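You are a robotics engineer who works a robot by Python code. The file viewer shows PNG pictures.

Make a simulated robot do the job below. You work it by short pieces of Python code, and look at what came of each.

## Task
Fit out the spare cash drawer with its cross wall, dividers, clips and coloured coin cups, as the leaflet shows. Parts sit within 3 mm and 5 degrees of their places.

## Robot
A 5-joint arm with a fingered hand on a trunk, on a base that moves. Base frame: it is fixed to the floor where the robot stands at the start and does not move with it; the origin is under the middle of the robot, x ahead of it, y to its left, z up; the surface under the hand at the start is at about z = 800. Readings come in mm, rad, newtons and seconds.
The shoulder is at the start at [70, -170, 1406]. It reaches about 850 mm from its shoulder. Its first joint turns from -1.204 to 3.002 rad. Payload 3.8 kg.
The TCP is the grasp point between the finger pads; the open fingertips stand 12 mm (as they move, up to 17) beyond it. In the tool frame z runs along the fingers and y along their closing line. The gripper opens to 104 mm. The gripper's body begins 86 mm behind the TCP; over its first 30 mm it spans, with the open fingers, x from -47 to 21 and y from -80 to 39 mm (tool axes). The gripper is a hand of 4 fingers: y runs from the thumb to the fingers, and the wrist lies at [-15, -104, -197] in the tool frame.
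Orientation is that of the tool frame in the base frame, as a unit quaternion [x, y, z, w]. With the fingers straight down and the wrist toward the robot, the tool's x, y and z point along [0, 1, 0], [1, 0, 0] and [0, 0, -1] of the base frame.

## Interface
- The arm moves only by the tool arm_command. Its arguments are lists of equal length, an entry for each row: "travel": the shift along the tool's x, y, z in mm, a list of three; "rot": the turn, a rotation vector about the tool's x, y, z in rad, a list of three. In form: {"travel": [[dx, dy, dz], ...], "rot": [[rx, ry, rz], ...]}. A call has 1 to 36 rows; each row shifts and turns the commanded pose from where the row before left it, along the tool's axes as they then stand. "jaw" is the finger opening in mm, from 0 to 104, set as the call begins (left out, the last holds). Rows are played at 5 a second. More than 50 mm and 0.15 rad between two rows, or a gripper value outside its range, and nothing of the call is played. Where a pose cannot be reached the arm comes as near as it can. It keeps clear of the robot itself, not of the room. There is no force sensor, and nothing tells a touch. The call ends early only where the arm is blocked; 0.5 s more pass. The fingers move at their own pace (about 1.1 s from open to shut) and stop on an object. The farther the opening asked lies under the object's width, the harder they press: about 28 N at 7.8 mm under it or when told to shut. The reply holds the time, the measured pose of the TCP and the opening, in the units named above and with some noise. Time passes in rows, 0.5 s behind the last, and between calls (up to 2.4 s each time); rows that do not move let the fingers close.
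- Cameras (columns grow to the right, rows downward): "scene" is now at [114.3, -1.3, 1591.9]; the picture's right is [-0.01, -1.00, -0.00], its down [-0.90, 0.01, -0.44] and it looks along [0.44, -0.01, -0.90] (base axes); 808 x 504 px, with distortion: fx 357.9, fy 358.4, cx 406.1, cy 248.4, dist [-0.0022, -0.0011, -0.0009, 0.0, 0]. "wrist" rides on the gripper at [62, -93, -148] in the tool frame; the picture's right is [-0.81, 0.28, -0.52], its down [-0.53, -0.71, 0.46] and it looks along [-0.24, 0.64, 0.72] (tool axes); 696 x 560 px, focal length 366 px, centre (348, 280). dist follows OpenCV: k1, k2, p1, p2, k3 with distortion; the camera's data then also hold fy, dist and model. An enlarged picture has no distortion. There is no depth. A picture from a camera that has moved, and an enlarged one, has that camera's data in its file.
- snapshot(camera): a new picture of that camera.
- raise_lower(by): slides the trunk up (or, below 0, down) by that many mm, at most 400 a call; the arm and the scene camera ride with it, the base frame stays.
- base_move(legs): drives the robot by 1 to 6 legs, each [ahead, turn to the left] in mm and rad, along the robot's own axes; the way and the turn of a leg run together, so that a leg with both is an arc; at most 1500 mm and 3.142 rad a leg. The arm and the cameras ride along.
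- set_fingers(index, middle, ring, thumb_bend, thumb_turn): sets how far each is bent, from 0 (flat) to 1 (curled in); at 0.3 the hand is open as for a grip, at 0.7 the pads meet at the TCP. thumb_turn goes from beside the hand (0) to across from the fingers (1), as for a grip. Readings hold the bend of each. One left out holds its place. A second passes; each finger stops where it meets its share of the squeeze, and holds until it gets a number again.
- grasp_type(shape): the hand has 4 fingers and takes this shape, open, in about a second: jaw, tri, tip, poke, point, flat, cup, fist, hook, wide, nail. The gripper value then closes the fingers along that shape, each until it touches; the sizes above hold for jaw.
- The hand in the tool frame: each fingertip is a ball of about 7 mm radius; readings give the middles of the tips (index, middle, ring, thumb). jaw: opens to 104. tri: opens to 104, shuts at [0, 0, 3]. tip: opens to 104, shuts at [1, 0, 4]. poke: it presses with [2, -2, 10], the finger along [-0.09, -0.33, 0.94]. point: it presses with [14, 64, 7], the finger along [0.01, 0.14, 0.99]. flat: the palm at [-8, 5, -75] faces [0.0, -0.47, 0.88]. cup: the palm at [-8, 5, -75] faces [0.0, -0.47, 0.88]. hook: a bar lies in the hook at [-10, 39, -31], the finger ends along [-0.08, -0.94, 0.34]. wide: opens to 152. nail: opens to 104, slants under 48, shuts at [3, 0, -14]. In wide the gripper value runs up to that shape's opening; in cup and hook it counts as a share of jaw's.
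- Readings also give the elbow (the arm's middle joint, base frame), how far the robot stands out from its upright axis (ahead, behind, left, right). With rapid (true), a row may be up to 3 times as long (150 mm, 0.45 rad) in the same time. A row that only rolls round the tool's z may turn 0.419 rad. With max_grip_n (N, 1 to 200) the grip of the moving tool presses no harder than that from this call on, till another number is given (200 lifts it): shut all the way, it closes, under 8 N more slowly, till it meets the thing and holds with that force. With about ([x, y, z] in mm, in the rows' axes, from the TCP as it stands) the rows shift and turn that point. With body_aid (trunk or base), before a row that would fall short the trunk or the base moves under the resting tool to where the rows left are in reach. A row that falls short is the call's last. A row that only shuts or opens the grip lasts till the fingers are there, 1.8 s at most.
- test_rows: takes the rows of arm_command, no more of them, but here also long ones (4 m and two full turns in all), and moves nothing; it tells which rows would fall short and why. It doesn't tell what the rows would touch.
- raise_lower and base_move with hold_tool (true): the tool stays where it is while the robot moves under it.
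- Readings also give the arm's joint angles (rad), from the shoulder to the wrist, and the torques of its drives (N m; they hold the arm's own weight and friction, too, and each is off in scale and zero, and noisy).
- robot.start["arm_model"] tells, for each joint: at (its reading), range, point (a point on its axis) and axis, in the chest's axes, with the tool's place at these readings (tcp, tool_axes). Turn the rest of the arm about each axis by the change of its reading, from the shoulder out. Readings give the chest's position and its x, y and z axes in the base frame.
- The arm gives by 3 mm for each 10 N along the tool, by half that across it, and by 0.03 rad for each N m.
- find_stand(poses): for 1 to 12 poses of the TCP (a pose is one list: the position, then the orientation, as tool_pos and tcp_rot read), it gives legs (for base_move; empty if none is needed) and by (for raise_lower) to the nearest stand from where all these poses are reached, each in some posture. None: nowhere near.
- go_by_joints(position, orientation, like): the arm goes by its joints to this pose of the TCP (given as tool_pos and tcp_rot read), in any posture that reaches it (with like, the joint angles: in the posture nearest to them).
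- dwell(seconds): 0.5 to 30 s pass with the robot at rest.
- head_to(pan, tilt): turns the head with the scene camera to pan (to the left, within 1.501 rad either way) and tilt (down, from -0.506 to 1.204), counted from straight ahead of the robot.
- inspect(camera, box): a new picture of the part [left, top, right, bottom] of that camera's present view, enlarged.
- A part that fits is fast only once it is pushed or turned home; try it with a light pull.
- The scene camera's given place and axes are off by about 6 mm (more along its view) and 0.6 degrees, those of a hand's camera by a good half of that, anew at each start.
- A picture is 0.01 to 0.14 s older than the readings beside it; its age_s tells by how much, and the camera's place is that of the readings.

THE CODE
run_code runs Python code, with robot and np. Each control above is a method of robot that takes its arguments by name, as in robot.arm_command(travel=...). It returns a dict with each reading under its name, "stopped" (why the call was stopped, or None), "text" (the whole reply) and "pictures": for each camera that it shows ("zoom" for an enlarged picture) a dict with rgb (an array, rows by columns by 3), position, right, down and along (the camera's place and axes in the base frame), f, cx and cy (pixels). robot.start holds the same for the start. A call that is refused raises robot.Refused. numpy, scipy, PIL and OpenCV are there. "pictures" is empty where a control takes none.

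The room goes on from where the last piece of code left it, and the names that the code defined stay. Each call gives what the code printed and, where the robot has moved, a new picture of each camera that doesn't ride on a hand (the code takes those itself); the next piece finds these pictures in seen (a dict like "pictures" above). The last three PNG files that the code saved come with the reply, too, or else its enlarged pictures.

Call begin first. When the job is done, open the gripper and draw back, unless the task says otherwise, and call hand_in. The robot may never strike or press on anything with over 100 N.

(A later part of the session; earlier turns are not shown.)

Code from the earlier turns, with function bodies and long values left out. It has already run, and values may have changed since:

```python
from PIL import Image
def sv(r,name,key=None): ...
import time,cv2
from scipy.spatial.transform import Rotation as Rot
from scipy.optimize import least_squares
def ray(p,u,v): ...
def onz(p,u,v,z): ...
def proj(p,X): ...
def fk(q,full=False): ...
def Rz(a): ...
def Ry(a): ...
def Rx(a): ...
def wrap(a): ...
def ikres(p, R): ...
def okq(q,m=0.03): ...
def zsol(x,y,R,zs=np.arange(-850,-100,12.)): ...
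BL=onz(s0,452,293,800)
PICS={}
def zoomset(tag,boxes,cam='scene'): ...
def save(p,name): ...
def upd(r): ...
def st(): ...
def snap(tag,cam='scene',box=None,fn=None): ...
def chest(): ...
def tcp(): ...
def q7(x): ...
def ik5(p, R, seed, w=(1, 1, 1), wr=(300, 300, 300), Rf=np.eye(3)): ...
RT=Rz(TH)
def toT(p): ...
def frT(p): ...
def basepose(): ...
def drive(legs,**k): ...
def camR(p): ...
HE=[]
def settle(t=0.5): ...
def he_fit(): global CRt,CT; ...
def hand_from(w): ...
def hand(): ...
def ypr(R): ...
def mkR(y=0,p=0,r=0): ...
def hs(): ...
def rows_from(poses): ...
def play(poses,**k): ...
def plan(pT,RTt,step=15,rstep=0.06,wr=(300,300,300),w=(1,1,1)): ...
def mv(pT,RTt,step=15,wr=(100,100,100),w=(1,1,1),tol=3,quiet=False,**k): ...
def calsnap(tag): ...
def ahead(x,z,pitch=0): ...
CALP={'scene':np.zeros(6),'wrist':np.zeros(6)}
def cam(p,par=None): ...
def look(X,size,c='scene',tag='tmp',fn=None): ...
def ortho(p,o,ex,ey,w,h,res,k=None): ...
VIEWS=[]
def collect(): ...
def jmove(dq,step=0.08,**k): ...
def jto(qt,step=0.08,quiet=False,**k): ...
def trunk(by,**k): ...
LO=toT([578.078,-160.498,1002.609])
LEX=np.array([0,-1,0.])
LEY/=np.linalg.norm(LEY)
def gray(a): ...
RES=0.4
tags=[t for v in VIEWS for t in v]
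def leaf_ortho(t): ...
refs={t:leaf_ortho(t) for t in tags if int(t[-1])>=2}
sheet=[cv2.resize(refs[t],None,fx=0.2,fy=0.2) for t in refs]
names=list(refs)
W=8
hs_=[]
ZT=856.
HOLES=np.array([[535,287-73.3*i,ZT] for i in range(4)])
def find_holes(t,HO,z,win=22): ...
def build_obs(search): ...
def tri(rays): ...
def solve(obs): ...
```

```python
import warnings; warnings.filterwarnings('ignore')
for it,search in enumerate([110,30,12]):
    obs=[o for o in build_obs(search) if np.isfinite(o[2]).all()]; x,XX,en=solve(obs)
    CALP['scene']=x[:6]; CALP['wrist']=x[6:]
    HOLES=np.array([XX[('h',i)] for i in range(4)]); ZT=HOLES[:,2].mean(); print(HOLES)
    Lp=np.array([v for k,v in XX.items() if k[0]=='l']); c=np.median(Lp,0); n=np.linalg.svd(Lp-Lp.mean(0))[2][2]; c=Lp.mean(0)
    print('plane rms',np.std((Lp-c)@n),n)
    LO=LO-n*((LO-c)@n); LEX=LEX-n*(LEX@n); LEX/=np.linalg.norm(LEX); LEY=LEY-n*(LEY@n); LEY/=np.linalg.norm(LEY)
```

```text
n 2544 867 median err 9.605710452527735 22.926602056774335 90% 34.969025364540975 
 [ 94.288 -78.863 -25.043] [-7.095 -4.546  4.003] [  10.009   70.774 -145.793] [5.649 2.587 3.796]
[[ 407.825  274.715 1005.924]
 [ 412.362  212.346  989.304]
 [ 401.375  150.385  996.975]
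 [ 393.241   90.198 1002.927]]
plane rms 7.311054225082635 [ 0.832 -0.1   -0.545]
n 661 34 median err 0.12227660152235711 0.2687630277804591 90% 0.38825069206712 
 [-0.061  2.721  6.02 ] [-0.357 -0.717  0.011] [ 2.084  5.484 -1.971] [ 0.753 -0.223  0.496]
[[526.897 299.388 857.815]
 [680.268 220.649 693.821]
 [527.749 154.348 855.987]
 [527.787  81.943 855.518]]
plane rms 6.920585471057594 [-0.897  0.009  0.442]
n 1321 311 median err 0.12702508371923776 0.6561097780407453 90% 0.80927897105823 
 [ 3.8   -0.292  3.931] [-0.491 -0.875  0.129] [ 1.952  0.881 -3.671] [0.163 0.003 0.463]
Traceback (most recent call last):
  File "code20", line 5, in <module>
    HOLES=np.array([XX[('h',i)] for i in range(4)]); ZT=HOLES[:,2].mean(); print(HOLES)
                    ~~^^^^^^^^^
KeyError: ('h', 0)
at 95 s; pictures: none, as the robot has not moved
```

```python
CALP={'scene':np.zeros(6),'wrist':np.zeros(6)}
LO=toT([578.078,-160.498,1002.609]); LEX=np.array([0,-1,0.]); LEY=toT(BL)-LO; LEY[1]=0; LEY/=np.linalg.norm(LEY)
ZT=857.; HOLES=np.array([[535,290-73.3*i,ZT] for i in range(4)])
_mt=cv2.matchTemplate
def ncc(I,T):
    m=_mt(I,T,cv2.TM_CCOEFF_NORMED); one=np.ones(T.shape,np.float32)/T.size
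    mu=_mt(I,one,cv2.TM_CCORR); sd=np.sqrt(np.maximum(_mt(I*I,one,cv2.TM_CCORR)-mu*mu,0))
    blank=_mt((I<0.01).astype(np.float32),one,cv2.TM_CCORR)
    m[(sd<6)|(blank>0.02)]=0; return m
import inspect as _i
class CV:
    def __getattr__(s,n): return getattr(_cv2,n)
    def matchTemplate(s,I,T,_): return ncc(I,T)
import cv2 as _cv2
cv2=CV()
for it,search in enumerate([110,50,15,10]):
    obs=[o for o in build_obs(search) if np.isfinite(o[2]).all()]; x,XX,en=solve(obs)
    obs=[o for o,e in zip(obs,en) if e<max(1.0,5*np.median(en))]; x,XX,en=solve(obs)
    CALP['scene']=x[:6]; CALP['wrist']=x[6:]
    HOLES=np.array([XX[('h',i)] for i in range(4)]); ZT=HOLES[:,2].mean(); print(HOLES)
    Lp=np.array([v for k,v in XX.items() if k[0]=='l']); c=Lp.mean(0); n=np.linalg.svd(Lp-c)[2][2]
    print('plane rms',np.std((Lp-c)@n),n)
    LO=LO-n*((LO-c)@n); LEX=LEX-n*(LEX@n); LEX/=np.linalg.norm(LEX); LEY=LEY-n*(LEY@n); LEY/=np.linalg.norm(LEY)
cv2=_cv2
```

```text
n 1359 294 median err 0.14737979798950057 0.9160494592675609 90% 5.5700435708763205 
 [2.416 1.409 4.989] [-0.431 -0.793  0.075] [ 1.318  0.487 -3.344] [0.104 0.009 0.45 ]
n 1085 156 median err 0.10459143957394132 0.40581094111919896 90% 0.34100195097737945 
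 [1.717 2.079 5.35 ] [-0.389 -0.784  0.056] [ 1.89   0.27  -2.023] [ 0.123 -0.12   0.41 ]
[[522.737 297.507 862.983]
 [522.912 226.226 862.252]
 [521.893 155.088 863.146]
 [521.794  83.931 862.727]]
plane rms 0.9864456436452778 [ 0.866  0.016 -0.499]
n 1408 363 median err 0.11625526533158904 0.6142699070986206 90% 0.912227927222374 
 [2.537 1.273 5.049] [-0.423 -0.817  0.065] [ 1.192  0.72  -2.889] [0.167 0.026 0.433]
n 1280 241 median err 0.10333265419633128 0.3064567766255688 90% 0.32066376179779027 
 [1.97  1.192 5.113] [-0.439 -0.796  0.076] [ 0.947  0.691 -2.653] [0.179 0.006 0.431]
[[522.325 297.497 863.685]
 [522.575 226.252 862.798]
 [521.594 155.117 863.577]
 [521.348  84.047 863.316]]
plane rms 0.8910603409733616 [ 0.869  0.01  -0.495]
n 1403 359 median err 0.11673571595665753 0.6223672984303452 90% 0.8345335577633528 
 [2.569 1.423 5.071] [-0.414 -0.821  0.063] [ 1.142  0.684 -2.856] [0.165 0.028 0.429]
n 1282 238 median err 0.10400417803248824 0.3122966644035024 90% 0.3191981399503237 
 [1.904 1.21  5.122] [-0.437 -0.794  0.075] [ 0.868  0.554 -2.585] [0.166 0.012 0.426]
[[522.422 297.523 863.577]
 [522.631 226.273 862.75 ]
 [521.681 155.124 863.488]
 [521.441  84.035 863.212]]
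plane rms 0.9653752473736811 [ 0.868  0.011 -0.497]
n 1403 359 median err 0.11743037282689918 0.5953108252726692 90% 0.8394985327341628 
 [2.582 1.452 5.067] [-0.412 -0.821  0.063] [ 1.147  0.633 -2.841] [0.159 0.027 0.429]
n 1283 239 median err 0.10245229664183553 0.30753151976681714 90% 0.3168529563315018 
 [1.929 1.248 5.107] [-0.435 -0.795  0.075] [ 0.85   0.492 -2.572] [0.158 0.015 0.427]
[[522.411 297.509 863.587]
 [522.619 226.259 862.76 ]
 [521.685 155.106 863.475]
 [521.46   84.008 863.179]]
plane rms 0.9393813075874764 [ 0.867  0.012 -0.498]
at 95 s; pictures: none, as the robot has not moved
```

```python
cv2=CV(); obs=[o for o in build_obs(10) if np.isfinite(o[2]).all()]; cv2=_cv2
import re
def vid(t): m=re.match(r'cal(\d+)(scene|wrist)',t); return int(m[1]),m[2]
from collections import defaultdict
G=defaultdict(list)
for o in obs:
    if o[1] in XX: G[vid(o[0])].append(o)
for g in sorted(G,key=lambda g:(g[1],g[0])):
    L_=G[g]
    if len(L_)<6: continue
    R_=[ray(cam(PICS[t]),*uv) for t,k,uv in L_]; o=R_[0][0]; d=np.array([r[1] for r in R_]); X=np.array([XX[k] for _,k,_ in L_])
    def f(x):
        dd=Rot.from_rotvec(x[3:]).apply(d); v=X-o-x[:3]; return (v-dd*(v*dd).sum(1)[:,None]).ravel()
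    s=least_squares(f,np.zeros(6),loss='soft_l1',f_scale=0.2)
    e0=f(np.zeros(6)).reshape(-1,3); e=np.linalg.norm(s.fun.reshape(-1,3),axis=1)
    print(g,len(L_),'before',np.median(np.linalg.norm(e0,axis=1)).round(2),e0.mean(0).round(2),'after',np.median(e).round(2),s.x[:3].round(1),np.degrees(s.x[3:]).round(2))
he_fit()
for p,R,c,Rc in HE: print((R.T@(c-p)-CT).round(1),np.degrees(Rot.from_matrix(R.T@Rc@CRt.T).as_rotvec()).round(2))
```

```text
(0, 'scene') 91 before 0.1 [-0.06  0.01 -0.05] after 0.05 [-1.  -0.2 -0.2] [ 0.01 -0.05  0.02]
(1, 'scene') 83 before 0.14 [-0.06 -0.1   0.03] after 0.05 [-0.9 -0.4 -0. ] [ 0.02 -0.04  0.02]
(2, 'scene') 83 before 0.1 [-0.06 -0.02 -0.02] after 0.05 [-1.  -0.4 -0.1] [ 0.02 -0.05  0.02]
(3, 'scene') 81 before 0.14 [-0.09 -0.08 -0.01] after 0.05 [-1.  -0.4 -0.1] [ 0.02 -0.05  0.02]
(4, 'scene') 98 before 0.1 [ 0.05  0.06 -0.01] after 0.07 [-1.3 -0.2 -0.7] [ 0.01 -0.09  0.02]
(5, 'scene') 98 before 0.13 [-0.05 -0.04 -0.02] after 0.08 [-1.3 -0.3 -0.8] [ 0.   -0.09  0.02]
(6, 'scene') 67 before 0.12 [ 0.06 -0.    0.04] after 0.07 [-1.   0.7 -1.2] [-0.02 -0.13 -0.06]
(7, 'scene') 91 before 0.08 [ 0.01 -0.05  0.04] after 0.06 [-1.1 -0.   0. ] [ 0.01 -0.05  0.02]
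(8, 'scene') 91 before 0.1 [-0.02 -0.07  0.04] after 0.05 [-1.1 -0.1 -0. ] [ 0.01 -0.05  0.01]
(0, 'wrist') 60 before 0.26 [ 0.05 -0.18  0.17] after 0.07 [ 0.7 -0.8 -0.2] [-0.    0.09  0.01]
(1, 'wrist') 45 before 0.28 [-0.1  0.1 -0.2] after 0.07 [ 0.9  0.2 -0.7] [-0.05  0.06 -0.05]
(2, 'wrist') 10 before 0.38 [-0.02  0.04  0.13] after 0.02 [ 1.2 -1.3  3.1] [0.23 0.31 0.02]
(3, 'wrist') 20 before 0.45 [-0.17  0.14 -0.3 ] after 0.03 [-0.5  0.7 -1. ] [-0.03 -0.13 -0.06]
(4, 'wrist') 49 before 0.46 [ 0.13  0.31 -0.15] after 0.09 [ 1.9 -1.1 -0.3] [0.06 0.14 0.07]
(5, 'wrist') 37 before 0.54 [0.38 0.11 0.32] after 0.06 [ 0.9 -0.6 -1.4] [-0.02 -0.1   0.04]
(6, 'wrist') 60 before 1.94 [-1.27 -0.83 -1.08] after 0.07 [ 0.6 -0.8  0.2] [ 0.1   0.23 -0.14]
[-0.6  0.6 -0.2] [-0.09  0.01 -0.04]
[-0.2 -0.1 -0.4] [ 0.04  0.09 -0.06]
[ 0.9  1.2 -0.1] [ 0.07 -0.    0.08]
[ 0.1  1.1 -0.9] [0.06 0.1  0.11]
[1.  0.7 2.1] [-0.04 -0.09 -0.05]
[-1.7 -0.2  0.7] [-0.06  0.13 -0.05]
[-0.1 -1.1 -1.9] [-0.06  0.03 -0.05]
[-2.  -1.7 -0.6] [0.05 0.2  0.12]
[-2.  -0.9  0. ] [ 0.15 -0.02 -0.01]
[ 1.1 -0.5 -0.8] [-0.11 -0.05  0.09]
[0.9 0.6 1.1] [-0.13 -0.01 -0.03]
[0.9 0.6 1.1] [-0.13 -0.01 -0.02]
[ 2.2  0.3 -0.8] [-0.05 -0.03 -0.04]
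[-0.3  0.1  0.5] [ 0.14 -0.11  0.16]
[-0.4  0.5 -0.1] [ 0.02 -0.   -0.08]
[-0.5 -0.6 -0.9] [ 0.03 -0.18 -0.04]
[ 0.6 -0.6  1. ] [ 0.09 -0.04 -0.08]
at 95 s; pictures: none, as the robot has not moved
```

```python
def solve2(obs,sv=(0.0,0.0),focal=False,sw=(0.7,0.001),ss=(0.1,0.0002)):
    keys=sorted(set(k for _,k,_ in obs),key=str); ki=np.array([keys.index(k) for _,k,_ in obs])
    vs=sorted(set(vid(t) for t,_,_ in obs)); vi=np.array([vs.index(vid(t)) for t,_,_ in obs])
    isw=np.array([PICS[t]['cam']=='wrist' for t,_,_ in obs]).astype(int)
    Rc=np.array([RT.T@camR(PICS[t]) for t,_,_ in obs]); O=np.array([toT(PICS[t]['position']) for t,_,_ in obs])
    D0=np.array([[(uv[0]-PICS[t]['cx'])/PICS[t]['f'],(uv[1]-PICS[t]['cy'])/PICS[t]['f'],1] for t,_,uv in obs])
    sig=np.array([[ (sw if v[1]=='wrist' else ss)[0]]*3+[(sw if v[1]=='wrist' else ss)[1]]*3 for v in vs])
    def comp(x):
        c=x[:12].reshape(2,6)[isw]; fo=x[12:16].reshape(2,2)[isw]*(1 if focal else 0); pv=(x[16:].reshape(-1,6)*sig)[vi]
        D=D0.copy(); r2=(D[:,:2]**2).sum(1); D[:,:2]*=(1+fo[:,0]+fo[:,1]*r2)[:,None]; D/=np.linalg.norm(D,axis=1)[:,None]
        Ds=Rot.from_rotvec(c[:,3:]+pv[:,3:]).apply(D)
        o=O+np.einsum('nij,nj->ni',Rc,c[:,:3]+pv[:,:3]); d=np.einsum('nij,nj->ni',Rc,Ds)
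        M=np.eye(3)-d[:,:,None]*d[:,None,:]
        A=np.zeros((len(keys),3,3)); b=np.zeros((len(keys),3))
        np.add.at(A,ki,M); np.add.at(b,ki,np.einsum('nij,nj->ni',M,o))
        X=np.linalg.solve(A+1e-9*np.eye(3),b[...,None])[...,0]
        return np.einsum('nij,nj->ni',M,X[ki]-o),X
    wt=np.array([2. if k[0]=='h' else 1. for _,k,_ in obs])[:,None]
    x0=np.r_[CALP['scene'],CALP['wrist'],np.zeros(4+6*len(vs))]
    s=least_squares(lambda x:np.r_[(comp(x)[0]*wt).ravel()/0.15,x[[0,1,2,6,7,8]]/5,x[12:16]/0.02,x[16:]],x0,loss='soft_l1',f_scale=2,x_scale=np.r_[[1,1,1,.002,.002,.002]*2,[.01]*4,np.ones(6*len(vs))],max_nfev=40)
    e,X=comp(s.x); en=np.linalg.norm(e,axis=1); w=isw>0
    print('cost',s.cost.round(),'median',np.median(en[~w]).round(3),np.median(en[w]).round(3),s.x[:3],np.degrees(s.x[3:6]),s.x[6:9],np.degrees(s.x[9:12]),'focal',(s.x[12:16]*1000).round(2))
    pv=s.x[16:].reshape(-1,6)*sig
    XX=dict(zip(keys,X)); print(np.array([XX[('h',i)] for i in range(4)]))
    return s.x,XX,en,dict(zip(vs,pv))
x,XX2,en,pv=solve2(obs,sw=(1e-3,1e-6),ss=(1e-3,1e-6),focal=True)
x,XX2,en,pv=solve2(obs,ss=(0.3,0.0003))
for v in pv: print(v,pv[v][:3].round(2),np.degrees(pv[v][3:]).round(3))
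x,XX2,en,pv=solve2(obs,ss=(0.3,0.0003),focal=True)
for v in pv: print(v,pv[v][:3].round(2),np.degrees(pv[v][3:]).round(3))
```

```text
cost 3032.0 median 0.105 0.566 [ 3.606  1.405 10.363] [-0.429 -0.891  0.084] [ 1.915  2.774 10.776] [ 0.412 -0.097  0.433] focal [ 5.15  4.76 27.31 14.38]
[[522.737 297.331 863.042]
 [522.583 226.07  862.768]
 [519.699 155.615 866.243]
 [519.913  84.734 865.159]]
cost 266.0 median 0.058 0.036 [0.313 2.954 6.143] [-0.346 -0.69  -0.001] [-0.051 -0.786 -2.138] [0.012 0.143 0.338] focal [-0.  0.  0. -0.]
[[522.328 297.247 862.991]
 [522.121 226.089 862.975]
 [521.976 154.864 862.824]
 [521.861  83.618 862.662]]
(0, 'scene') [ 0.05 -0.01  0.07] [-0.007 -0.002 -0.003]
(0, 'wrist') [0.47 0.62 0.11] [-0.043 -0.021  0.009]
(1, 'scene') [ 0.09 -0.05 -0.02] [-0.007 -0.    -0.003]
(1, 'wrist') [-0.21  0.39  0.45] [-0.024  0.001 -0.025]
(2, 'scene') [ 0.06 -0.02 -0.02] [-0.006 -0.003 -0.001]
(2, 'wrist') [ 0.07  0.21 -1.7 ] [-0.011 -0.029  0.049]
(3, 'scene') [ 0.1  -0.02 -0.01] [-0.007 -0.001 -0.002]
(3, 'wrist') [-0.47 -0.08 -0.15] [-0.017  0.001 -0.009]
(4, 'scene') [-0.12  0.12  0.12] [ 0.012 -0.005  0.002]
(4, 'wrist') [-0.66 -0.81  0.33] [ 0.054  0.022 -0.064]
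(5, 'scene') [0.02 0.08 0.2 ] [ 0.006 -0.005  0.001]
(5, 'wrist') [ 0.34 -0.61  0.58] [ 0.108  0.033 -0.013]
(6, 'scene') [-0.12 -0.09  0.04] [ 0.005  0.015 -0.   ]
(6, 'wrist') [ 0.62  0.36 -0.65] [-0.078  0.014  0.047]
(7, 'scene') [-0.05 -0.01 -0.19] [0.002 0.001 0.002]
(7, 'wrist') [-0.18 -0.17  0.41] [ 0.029 -0.021  0.005]
(8, 'scene') [-0.02 -0.   -0.17] [0.002 0.001 0.004]
cost 265.0 median 0.057 0.035 [0.339 3.037 7.312] [-0.331 -0.7   -0.01 ] [-0.131 -0.936 -2.549] [0.014 0.151 0.331] focal [ 1.57  0.3  -1.75 -0.12]
[[523.038 297.364 862.301]
 [522.825 226.113 862.318]
 [522.676 154.802 862.196]
 [522.6    83.458 862.002]]
(0, 'scene') [ 0.05 -0.    0.07] [-0.008 -0.003 -0.004]
(0, 'wrist') [0.49 0.47 0.18] [-0.039 -0.014  0.007]
(1, 'scene') [ 0.09 -0.04 -0.03] [-0.007 -0.    -0.004]
(1, 'wrist') [-0.22  0.34  0.4 ] [-0.027 -0.    -0.025]
(2, 'scene') [ 0.06 -0.01 -0.02] [-0.006 -0.003 -0.001]
(2, 'wrist') [-0.01  0.19 -1.77] [-0.003 -0.036  0.051]
(3, 'scene') [ 0.1  -0.01 -0.01] [-0.008 -0.001 -0.002]
(3, 'wrist') [-0.42  0.01 -0.15] [-0.018 -0.002 -0.012]
(4, 'scene') [-0.13  0.12  0.16] [ 0.013 -0.002  0.003]
(4, 'wrist') [-0.67 -0.77  0.27] [ 0.055  0.029 -0.061]
(5, 'scene') [0.01 0.08 0.24] [ 0.007 -0.002  0.002]
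(5, 'wrist') [ 0.42 -0.58  0.43] [ 0.091  0.031 -0.013]
(6, 'scene') [-0.12 -0.1  -0.03] [0.007 0.013 0.001]
(6, 'wrist') [ 0.6   0.42 -0.48] [-0.084  0.017  0.048]
(7, 'scene') [-0.05 -0.01 -0.18] [ 0.001 -0.     0.003]
(7, 'wrist') [-0.19 -0.18  0.44] [ 0.031 -0.023  0.005]
(8, 'scene') [-0.02 -0.   -0.16] [ 0.001 -0.     0.004]
at 95 s; pictures: none, as the robot has not moved
```

```python
x,XX2,en,pv=solve2(obs,ss=(0.15,0.0002))
CALP['scene']=x[:6].copy(); CALP['wrist']=x[6:12].copy()
HOLES=np.array([XX2[('h',i)] for i in range(4)]); ZT=HOLES[:,2].mean()
TARG=dict(dBL=([490,265,860],200),dBR=([490,115,860],200),dFL=([340,265,860],200),dFR=([340,115,860],200),rackL=([680,110,850],200),rackR=([680,-30,850],200),clips=([680,375,850],220),green=([750,-115,835],130),yel=([440,415,835],130),red=([330,420,835],130),blue=([300,-235,835],130))
def survey(tag,keys=None,c='scene'):
    for k,(X,s) in TARG.items():
        if keys is None or k in keys: look(X,s,c,tag=f'{tag}_{k}')
drive([[0,np.radians(-38)]]); upd(robot.head_to(pan=0.5,tilt=0.85)); settle(); survey('A')
trunk(-130); mv(*ahead(440,1050,0)); trunk(-80); upd(robot.head_to(pan=0.5,tilt=0.65)); settle(); hs(); survey('B')
save(PICS['B_rackR'],'a.png'); save(PICS['B_clips'],'b.png'); save(PICS['B_rackL'],'c.png')
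```

```text
cost 270.0 median 0.058 0.035 [0.079 3.209 6.4  ] [-0.344 -0.681 -0.012] [-0.341 -0.699 -1.681] [0.012 0.146 0.328] focal [-0. -0.  0. -0.]
[[522.605 297.334 862.211]
 [522.41  226.136 862.203]
 [522.271 154.866 862.064]
 [522.166  83.578 861.908]]
base T [-155.395  326.642] -38.18
 resid [0. 0. 0.] [-0.02  0.02 -0.02]
hand T [  97.5  -66.8 1048.7] ypr [-38.25  -0.21   0.14] open 104.0 q [ 0.182 -0.002  2.4   -1.932  0.002] base [-154.2  326.3] -38.18 chest z 1349.5
hand T [ 96.6 -66.2 968.9] ypr [-38.29  -0.03   0.21] open 104.0 q [ 0.182 -0.002  2.4   -1.934  0.002] base [-154.9  327.2] -38.18 chest z 1270.7
at 109 s; pictures: scene, a.png, b.png, c.png
```

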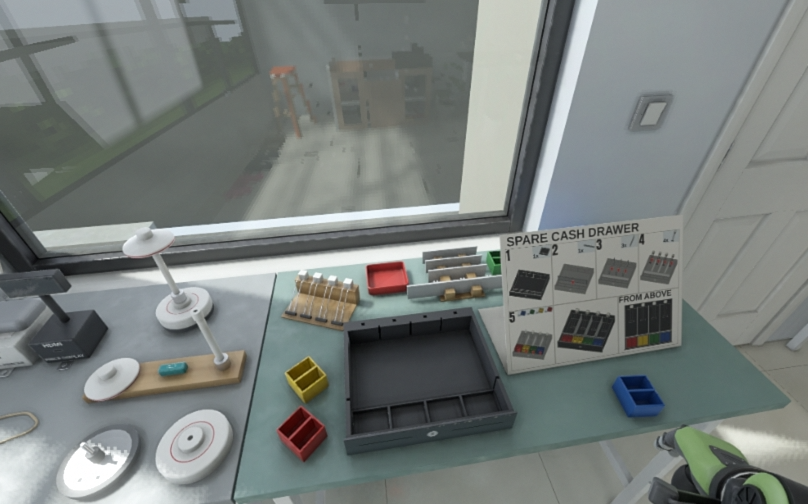

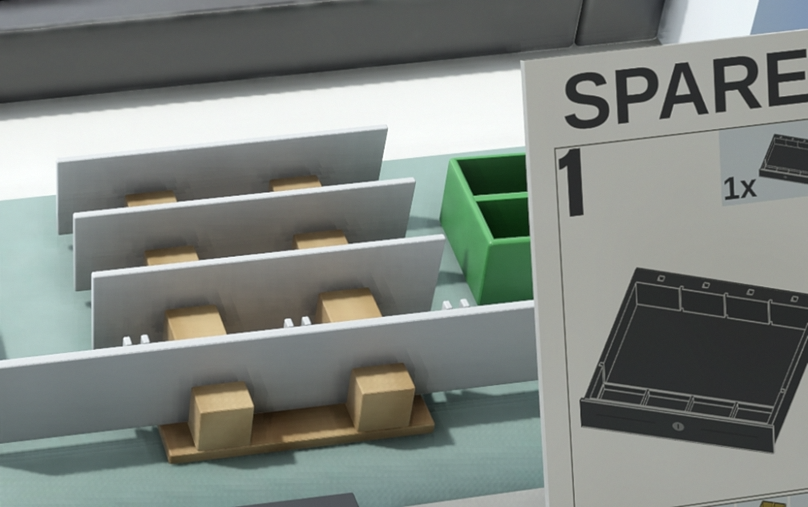

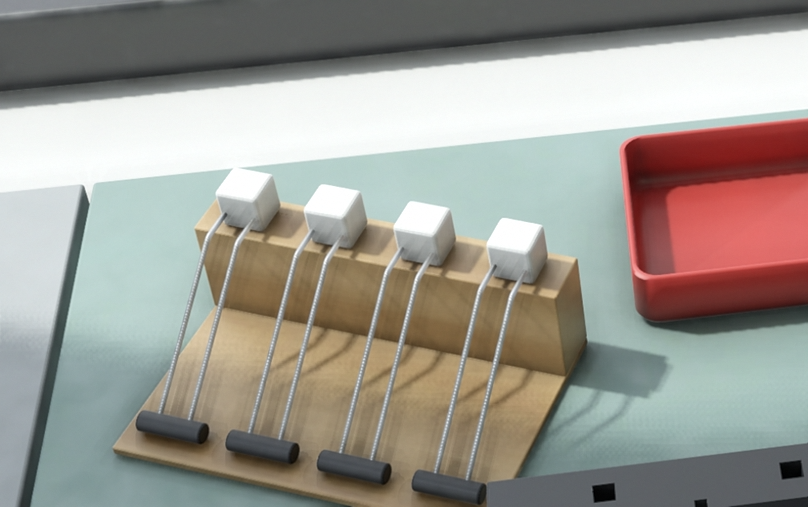

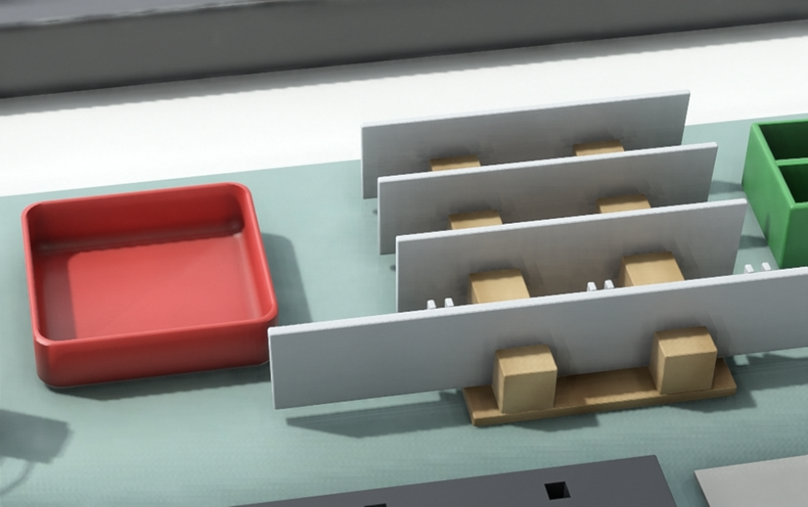

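```python
def top(tags,u0,u1,v0,v1,z,res=0.25,grid=10,fn=None,gain=1.0):
    out=None
    if isinstance(tags,str): tags=[tags]
    for t in tags:
        im=ortho(PICS[t],[u1,v1,z],[0,-1,0],[-1,0,0],v1-v0,u1-u0,res)
        if out is None: out=im
        else:
            m=_cv2.dilate((out.sum(2)==0).astype(np.uint8),np.ones((7,7)))>0; out[m]=im[m]
    out=np.clip(out*float(gain),0,255).astype(np.uint8); H,W=out.shape[:2]
    if grid:
        for u in np.arange(np.ceil(u0/grid)*grid,u1,grid):
            y=int(round((u1-u)/res)); cv2.line(out,(0,y),(8,y),(255,255,0),1); cv2.putText(out,'%d'%u,(10,y+4),0,0.35,(255,255,0),1)
        for v in np.arange(np.ceil(v0/grid)*grid,v1,grid):
            x=int(round((v1-v)/res)); cv2.line(out,(x,0),(x,8),(255,255,0),1); cv2.putText(out,'%d'%v,(x-10,20),0,0.35,(255,255,0),1)
    if fn: Image.fromarray(out).save(fn)
    return out
top(['A_dBL','A_dBR','A_dFL','A_dFR'],260,550,20,360,ZT,fn='a.png',gain=1.8)
save(PICS['B_dFL'],'b.png'); save(PICS['B_dFR'],'c.png')
```

```text
at 109 s; pictures: a.png, b.png, c.png
```

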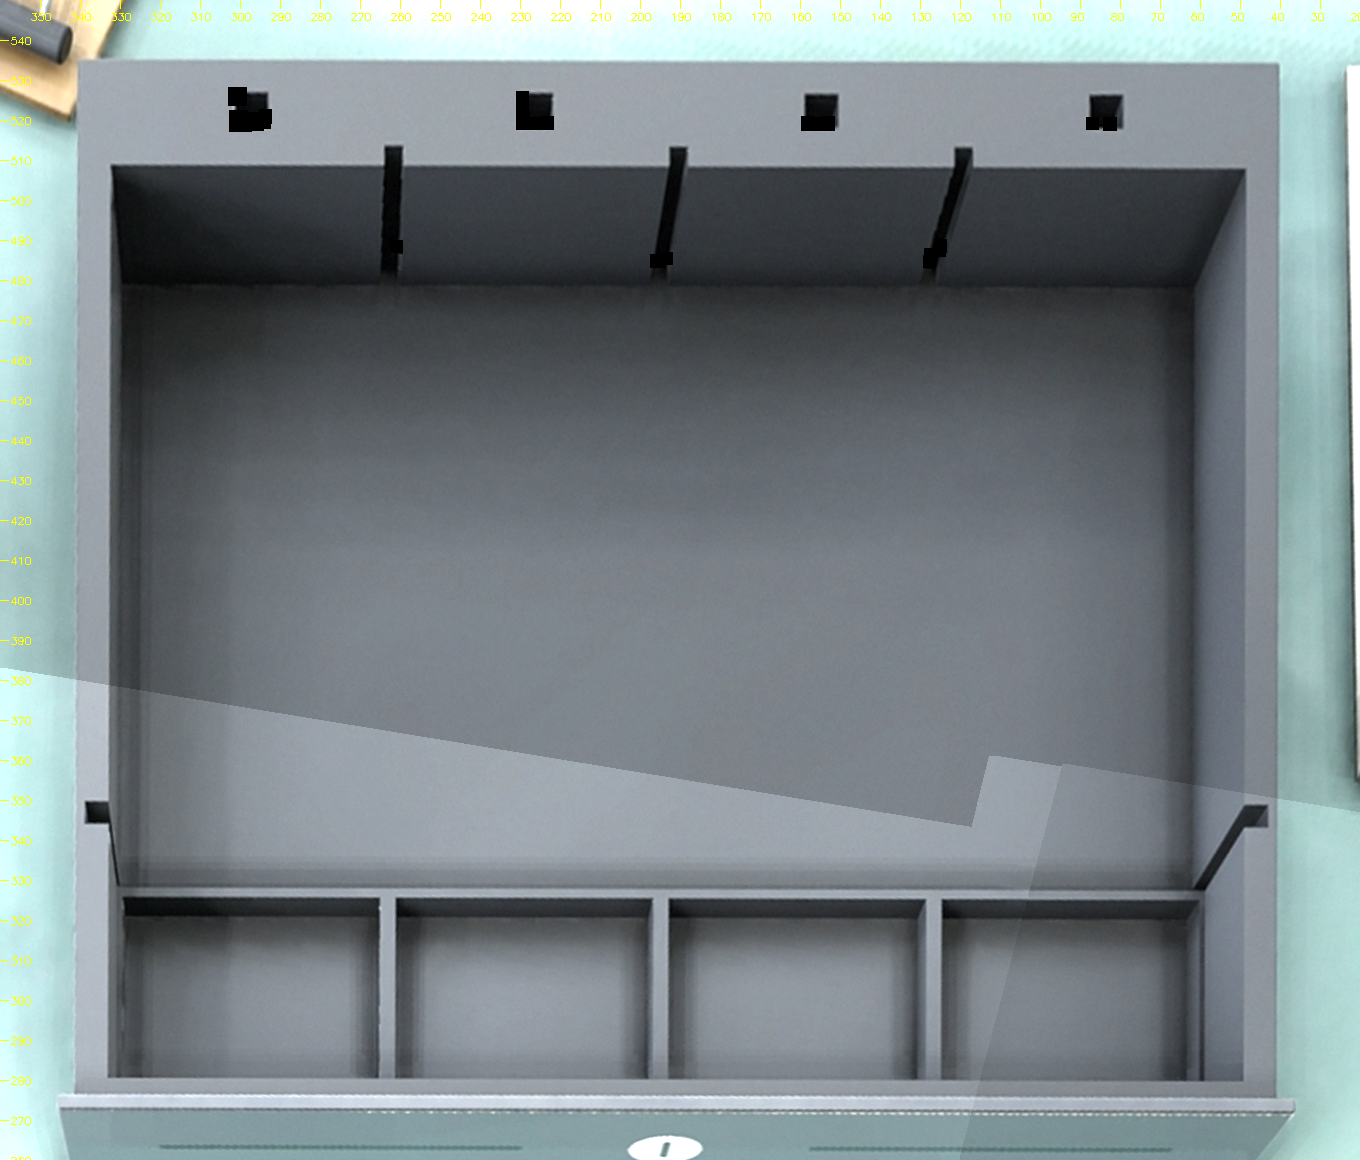

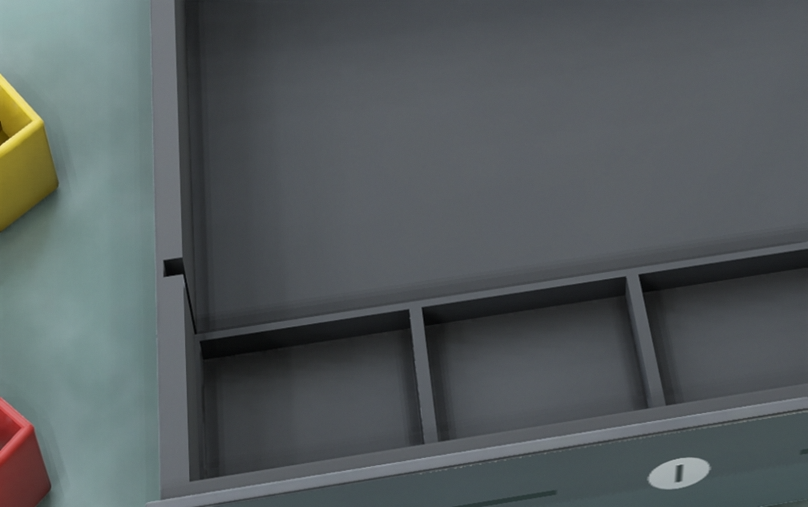

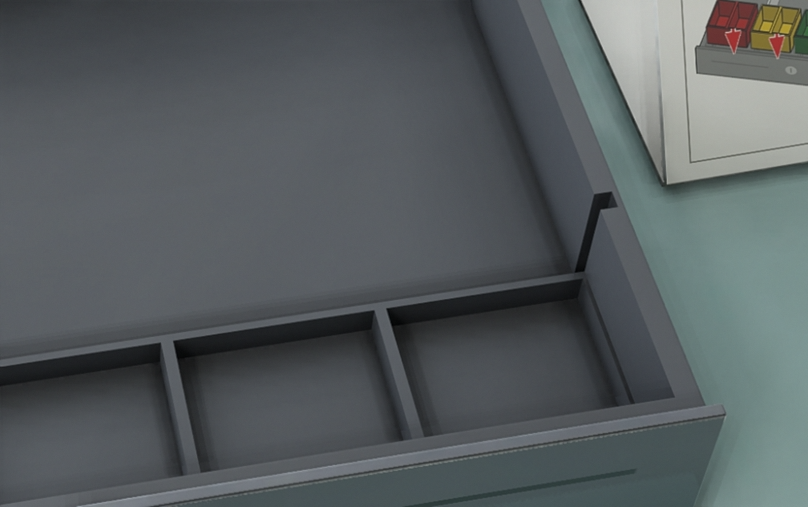

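```python
from scipy.ndimage import map_coordinates
def feat(p,mode='g'):
    a=p['rgb'].astype(np.float32)
    return _cv2.GaussianBlur(a,(0,0),0.9)
def edge_obs(k,F,A,B,search,pol=0,ds=6,minstr=1.5,trim=0.08):
    "points found near segment AB; pol=+1: brighter to the right when walking A->B in the picture"
    if (A-k['position'])@k['along']<10 or (B-k['position'])@k['along']<10: return np.zeros((0,2))
    a,b=proj(k,np.array([A,B])); L=np.linalg.norm(b-a)
    if L<4: return np.zeros((0,2))
    t=(b-a)/L; n=np.array([-t[1],t[0]])
    ss=np.linspace(trim,1-trim,int(min(400,max(2,L/ds)))); P=a+ss[:,None]*(b-a)
    H,W=F.shape[:2]; m=search+3; P=P[(P[:,0]>m)&(P[:,0]<W-m)&(P[:,1]>m)&(P[:,1]<H-m)]
    if not len(P): return np.zeros((0,2))
    offs=np.arange(-search-1,search+1.01,0.5)
    prof=0
    for dt in(-1.5,0,1.5):
        Q=P[:,None,:]+offs[None,:,None]*n+dt*t
        prof=prof+np.stack([map_coordinates(F[...,c],[Q[...,1],Q[...,0]],order=1) for c in range(3)],-1)/3
    g=prof[:,2:]-prof[:,:-2]; o=offs[1:-1]
    g=np.linalg.norm(g,axis=2)/1.732 if pol==0 else g.mean(2)*pol
    i=g[:,1:-1].argmax(1)+1; r=np.arange(len(P)); gm=g[r,i]; l,rr=g[r,i-1],g[r,i+1]
    ok=(gm>minstr)&(gm>=l)&(gm>=rr)
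    d=o[i]+0.25*(l-rr)/np.minimum(l-2*gm+rr,-1e-6)
    return (P+d[:,None]*n)[ok]
def efit(model,x0,tags,searches=(12,6,3,2),prior=None,camf=None,verbose=True,minstr=1.5,fs=0.5):
    "model(x,tag)-> list of (A,B,pol); camf(x,tag)-> camera"
    x=np.array(x0,float); x00=x.copy(); Fs={t:feat(PICS[t]) for t in tags}; K={t:cam(PICS[t]) for t in tags}
    gk=(lambda x,t:K[t]) if camf is None else camf
    for s in searches:
        O={t:[edge_obs(gk(x,t),Fs[t],np.array(A,float),np.array(B,float),s,pol,minstr=minstr) for A,B,pol in model(x,t)] for t in tags}
        def f(x):
            out=[]
            for t in tags:
                segs=model(x,t)
                if not segs: continue
                uv=proj(gk(x,t),np.array([[A,B] for A,B,_ in segs],float).reshape(-1,3)).reshape(-1,2,2)
                for (a,b),P in zip(uv,O[t]):
                    if len(P): tt=(b-a)/np.linalg.norm(b-a); out.append((P-a)@np.array([-tt[1],tt[0]]))
            if prior is not None: out.append((x-x00)/np.array(prior,float)*0.5)
            return np.concatenate(out)
        sol=least_squares(f,x,loss='cauchy',f_scale=max(fs,s/6),x_scale='jac',max_nfev=30); x=sol.x
    if verbose: print('pts',len(sol.fun),'median px',np.median(np.abs(sol.fun)).round(2),'inl',(np.abs(sol.fun)<1).mean().round(2))
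    return x
def overlay(t,segs,fn=None,k=None,col=(255,0,0),gain=1.0,up=1):
    k=k or cam(PICS[t]); im=np.clip(PICS[t]['rgb']*float(gain),0,255).astype(np.uint8)
    if up>1: im=cv2.resize(im,None,fx=up,fy=up,interpolation=cv2.INTER_CUBIC)
    for s in segs:
        A,B=np.array(s[0],float),np.array(s[1],float)
        if (A-k['position'])@k['along']<10 or (B-k['position'])@k['along']<10: continue
        a,b=(proj(k,np.array([A,B]))+0.5)*up-0.5
        if np.abs([a,b]).max()>2e4: continue
        cv2.line(im,tuple(int(round(c*16)) for c in a),tuple(int(round(c*16)) for c in b),col,1,cv2.LINE_AA,4)
    if fn: Image.fromarray(im).save(fn)
    return im
DN=['u','v','yaw','z','wo','wi','ubo','ubi','sw','sv','bw','bu','pitch','hu','hw','ufi']
DX=np.array([346.5,190.8,-0.18,ZT,150,141.8,188,162,2.7,147.8,2.2,167,71.25,175.8,4.2,-66.5])
def d2T(P,x=None):
    x=DX if x is None else x
    return np.asarray(P,float)@Rz(np.radians(x[2])).T+np.array([x[0],x[1],x[3]])
def T2d(P,x=None):
    x=DX if x is None else x
    return (np.asarray(P,float)-np.array([x[0],x[1],x[3]]))@Rz(np.radians(x[2]))
def drawer_local(x):
    u,v,yaw,z,wo,wi,ubo,ubi,sw,sv,bw,bu,pi,hu,hw,ufi=x[:16]
    S_=[]
    def add(a,b,pol=0): S_.append(((a[0],a[1],0),(b[0],b[1],0),pol))
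    add((ubo,wo),(ubo,-wo),-1); add((ubo,-wo),(ufi,-wo),0); add((ufi,wo),(ubo,wo),0)
    vs=[wi,pi+bw,pi-bw,bw,-bw,-pi+bw,-pi-bw,-wi]
    for i in range(0,8,2): add((ubi,vs[i]),(ubi,vs[i+1]),-1)
    add((ubi,-wi),(sw,-wi),-1); add((-sw,-wi),(ufi,-wi),-1); add((ufi,wi),(-sw,wi),-1); add((sw,wi),(ubi,wi),-1)
    add((-sw,wi),(-sw,sv),-1); add((-sw,sv),(sw,sv),-1); add((sw,sv),(sw,wi),-1)
    add((sw,-wi),(sw,-sv),-1); add((sw,-sv),(-sw,-sv),-1); add((-sw,-sv),(-sw,-wi),-1)
    for c in(pi,0,-pi): add((ubi,c+bw),(bu,c+bw),-1); add((bu,c+bw),(bu,c-bw),-1); add((bu,c-bw),(ubi,c-bw),-1)
    for c in np.array([1.5,.5,-.5,-1.5])*pi:
        Q=[(hu-hw,c+hw),(hu+hw,c+hw),(hu+hw,c-hw),(hu-hw,c-hw)]
        for i in range(4): add(Q[i],Q[(i+1)%4],-1)
    add((ufi,-wi),(ufi,wi),0)
    return S_
def drawer_model(x,t=None):
    S_=drawer_local(x); P=d2T(np.array([[a,b] for a,b,_ in S_]),x)
    out=[(P[i,0],P[i,1],S_[i][2]) for i in range(len(S_))]
    out[0]=(out[0][0],out[0][1],0); return out
dt=[f'{a}_{b}' for a in 'AB' for b in('dBL','dBR','dFL','dFR')]+['v0_0','v0_1','v0_2','v0_3']
DX=efit(drawer_model,DX,dt,searches=(6,4,2))
print(dict(zip(DN,DX.round(2))))
overlay('v0_2',drawer_model(DX),'a.png',gain=1.6); overlay('B_dBR',drawer_model(DX),'b.png',gain=1.6)
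```

```text
pts 3583 median px 0.16 inl 0.79
{'u': np.float64(347.88), 'v': np.float64(190.65), 'yaw': np.float64(-0.17), 'z': np.float64(859.15), 'wo': np.float64(150.72), 'wi': np.float64(142.51), 'ubo': np.float64(188.99), 'ubi': np.float64(162.55), 'sw': np.float64(2.83), 'sv': np.float64(148.47), 'bw': np.float64(2.29), 'bu': np.float64(167.53), 'pitch': np.float64(71.54), 'hu': np.float64(176.66), 'hw': np.float64(4.17), 'ufi': np.float64(-66.56)}
at 109 s; pictures: a.png, b.png
```

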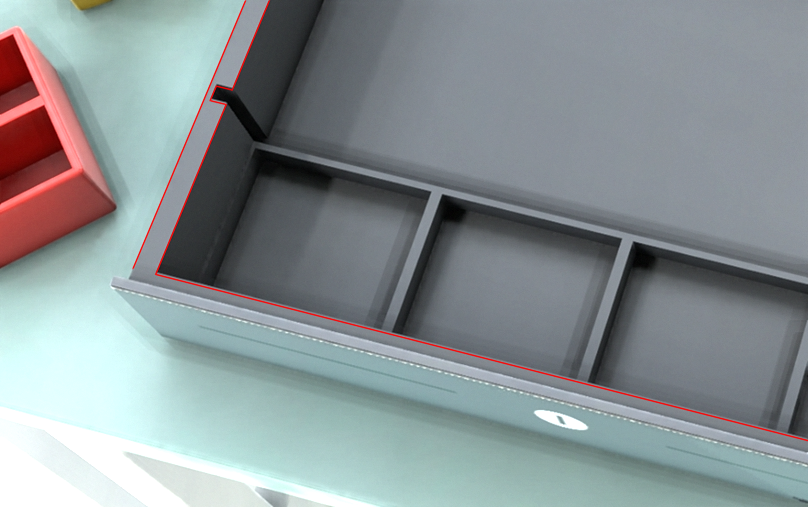

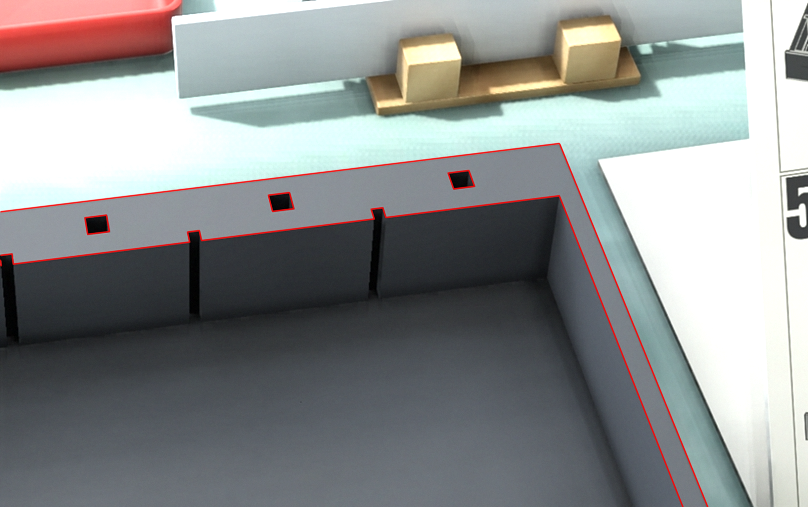

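```python
def viewkey(t):
    return (PICS[t].get('cam','scene'),tuple(np.round(PICS[t]['position'],0)))
def joint_cal(dt,obs,DX0,n_it=2):
    global XX2
    # edges of the drawer + leaflet points + per-view pose errors
    alltags=sorted(set(dt)|set(t for t,_,_ in obs))
    vs=sorted(set(viewkey(t) for t in alltags),key=str); vidx={t:vs.index(viewkey(t)) for t in alltags}
    sig=np.array([[0.7]*3+[0.001]*3 if v[0]=='wrist' else [0.15]*3+[0.0002]*3 for v in vs])
    ob=[o for o in obs if o[1][0]=='l']
    keys=sorted(set(k for _,k,_ in ob),key=str); ki=np.array([keys.index(k) for _,k,_ in ob]); vi=np.array([vidx[t] for t,_,_ in ob])
    isw=np.array([PICS[t]['cam']=='wrist' for t,_,_ in ob]).astype(int)
    Rc=np.array([RT.T@camR(PICS[t]) for t,_,_ in ob]); O=np.array([toT(PICS[t]['position']) for t,_,_ in ob])
    D=np.array([[(uv[0]-PICS[t]['cx'])/PICS[t]['f'],(uv[1]-PICS[t]['cy'])/PICS[t]['f'],1] for t,_,uv in ob]); D/=np.linalg.norm(D,axis=1)[:,None]
    def leaf(x):
        c=x[16:28].reshape(2,6)[isw]+(x[28:].reshape(-1,6)*sig)[vi]
        o=O+np.einsum('nij,nj->ni',Rc,c[:,:3]); d=np.einsum('nij,nj->ni',Rc,Rot.from_rotvec(c[:,3:]).apply(D))
        M=np.eye(3)-d[:,:,None]*d[:,None,:]; A=np.zeros((len(keys),3,3)); b=np.zeros((len(keys),3))
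        np.add.at(A,ki,M); np.add.at(b,ki,np.einsum('nij,nj->ni',M,o)); X=np.linalg.solve(A,b[...,None])[...,0]
        return np.einsum('nij,nj->ni',M,X[ki]-o).ravel()
    def gk(x,t):
        w=PICS[t].get('cam','scene')=='wrist'; i=vidx[t]
        return cam(PICS[t],x[22:28]*w+x[16:22]*(not w)+x[28+6*i:34+6*i]*sig[i])
    x=np.r_[DX0,CALP['scene'],CALP['wrist'],np.zeros(6*len(vs))]
    Fs={t:feat(PICS[t]) for t in dt}
    for s in (6,3,2)[:n_it+1]:
        segs=drawer_model(x[:16]); E={}
        for t in dt:
            k=gk(x,t); L_=[edge_obs(k,Fs[t],A,B,s,pol,ds=10,minstr=3) for A,B,pol in segs]
            E[t]=(np.concatenate(L_),np.concatenate([[i]*len(P) for i,P in enumerate(L_)]).astype(int))
        def f(x):
            P3=np.array([[A,B] for A,B,_ in drawer_model(x[:16])]).reshape(-1,3); out=[leaf(x)/0.15]
            for t in dt:
                P,idx=E[t]; uv=proj(gk(x,t),P3).reshape(-1,2,2)[idx]; tt=uv[:,1]-uv[:,0]; tt/=np.linalg.norm(tt,axis=1)[:,None]
                out.append(((P-uv[:,0])*np.c_[-tt[:,1],tt[:,0]]).sum(1)/0.5)
            out+=[x[28:],x[[16,17,18,22,23,24]]/5]
            return np.concatenate(out)
        sol=least_squares(f,x,loss='soft_l1',f_scale=1.0,x_scale='jac',max_nfev=12); x=sol.x
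        print(s,sol.cost.round(),x[16:19],np.degrees(x[19:22]),x[22:25],np.degrees(x[25:28]),x[:5])
    pv=x[28:].reshape(-1,6)*sig
    for v,p in zip(vs,pv):
        if v[0]=='scene': print(v[1],p[:3].round(2),np.degrees(p[3:]).round(3))
    return x
t0=time.time()
dt2=dt+['v1_0','v1_1','v1_2','v1_3']+[t for t in tags if int(t[-1])<2 and 'wrist' in t and t not in('cal8wrist0','cal8wrist1','cal7wrist0')]+['cal7scene1','cal0scene0']
xj=joint_cal(dt2,obs,DX); print(time.time()-t0); print(dict(zip(DN,xj[:16].round(2).tolist())))
```

```text
6 1706.0 [0.062 3.218 6.243] [-0.344 -0.682 -0.011] [-0.353 -0.672 -1.223] [0.01  0.145 0.329] [347.897 190.677  -0.167 859.173 150.729]
3 880.0 [-0.709  3.713  6.035] [-0.338 -0.708  0.001] [-1.717 -0.672 -0.398] [0.044 0.151 0.344] [347.544 191.889  -0.185 859.175 150.683]
2 783.0 [-0.661  3.749  5.902] [-0.331 -0.709  0.009] [-1.705 -0.675 -0.457] [0.05  0.154 0.353] [347.532 191.883  -0.194 859.281 150.68 ]
(np.float64(114.0), np.float64(-1.0), np.float64(1592.0)) [-0.   -0.14 -0.21] [-0.026 -0.007 -0.001]
(np.float64(114.0), np.float64(-1.0), np.float64(1666.0)) [-0.03  0.   -0.39] [-0.013 -0.006 -0.009]
(np.float64(33.0), np.float64(280.0), np.float64(1678.0)) [0.06 0.1  0.32] [0.011 0.002 0.01 ]
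(np.float64(39.0), np.float64(282.0), np.float64(1686.0)) [0.01 0.04 0.  ] [0.005 0.007 0.004]
(np.float64(47.0), np.float64(278.0), np.float64(1493.0)) [-0.09  0.05  0.07] [0.015 0.013 0.009]
(np.float64(47.0), np.float64(330.0), np.float64(1674.0)) [-0.04  0.03 -0.09] [ 0.001  0.001 -0.   ]
(np.float64(48.0), np.float64(313.0), np.float64(1675.0)) [ 0.14 -0.05  0.04] [-0.007 -0.006 -0.012]
(np.float64(49.0), np.float64(313.0), np.float64(1675.0)) [ 0.04 -0.01  0.08] [-0.006 -0.005 -0.01 ]
(np.float64(54.0), np.float64(293.0), np.float64(1579.0)) [-0.06 -0.06  0.03] [0.016 0.004 0.007]
55.78349566459656
{'u': 347.53, 'v': 191.88, 'yaw': -0.19, 'z': 859.28, 'wo': 150.68, 'wi': 142.51, 'ubo': 189.02, 'ubi': 162.57, 'sw': 2.83, 'sv': 148.5, 'bw': 2.32, 'bu': 167.54, 'pitch': 71.52, 'hu': 176.64, 'hw': 4.21, 'ufi': -66.56}
at 109 s; pictures: none, as the robot has not moved
```

```python
DX=xj[:16].copy(); CALP['scene']=xj[16:22].copy(); CALP['wrist']=xj[22:28].copy(); ZT=DX[3]
def tp(*a):
    R_=[ray(cam(PICS[t]),u,v) for t,u,v in a]; X=tri(R_)
    return X,max(np.linalg.norm(np.cross(X-o,d)) for o,d in R_)
print('wall TL',tp(('v0_5',46,278),('B_rackL',269,332)),'BL',tp(('v0_5',50,343),('B_rackL',275,408)))
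print('d1 TL',tp(('v0_5',219,218),('B_rackL',396,240)),'d2 TL',tp(('v0_5',239,145),('B_rackL',378,180)),'d3 TL',tp(('v0_5',260,76),('B_rackL',361,127)))
print('d2 TR',tp(('v0_5',604,215),('B_rackL',717,146)),'d3 TR',tp(('v0_5',618,143),('B_rackL',689,94)))
print('leaf TL',tp(('v0_5',494,237),('B_rackR',521,61)))
print('rack base FL',tp(('v0_5',229,420),('B_rackL',473,425)),'block top FL',tp(('v0_5',262,371),('B_rackL',502,358)))
print('cube1 top back-left',tp(('v0_4',300,41),('B_clips',236,168)),'front-left',tp(('v0_4',272,69),('B_clips',216,194)))
print('green',tp(('v0_5',675,198),('B_rackR',450,157)))
save(PICS['A_rackR'],'a.png'); save(PICS['A_rackL'],'b.png'); save(PICS['A_clips'],'c.png')
```

```text
wall TL (array([635.766, 179.913, 853.698]), np.float64(0.10221075161078863)) BL (array([632.251, 178.028, 810.949]), np.float64(0.01025566641339706))
d1 TL (array([685.525, 114.188, 853.451]), np.float64(0.08361188207565387)) d2 TL (array([726.062, 114.192, 855.259]), np.float64(0.058303894633876065)) d3 TL (array([769.487, 113.677, 852.843]), np.float64(0.06283575456456955))
d2 TR (array([728.047, -49.727, 852.545]), np.float64(0.3394886874195342)) d3 TR (array([771.207, -50.272, 850.932]), np.float64(0.12906657230587482))
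leaf TL (array([ 532.74 ,    4.975, 1064.698]), np.float64(0.10616140353043585))
rack base FL (array([619.108,  91.734, 799.213]), np.float64(0.06541693625216848)) block top FL (array([623.57 ,  80.056, 834.642]), np.float64(0.6386224963990184))
cube1 top back-left (array([722.871, 446.249, 872.653]), np.float64(0.016587730521122387)) front-left (array([707.436, 453.453, 871.355]), np.float64(0.6156383626857378))
green (array([758.073, -80.155, 838.85 ]), np.float64(0.9068082303835114))
at 109 s; pictures: a.png, b.png, c.png
```

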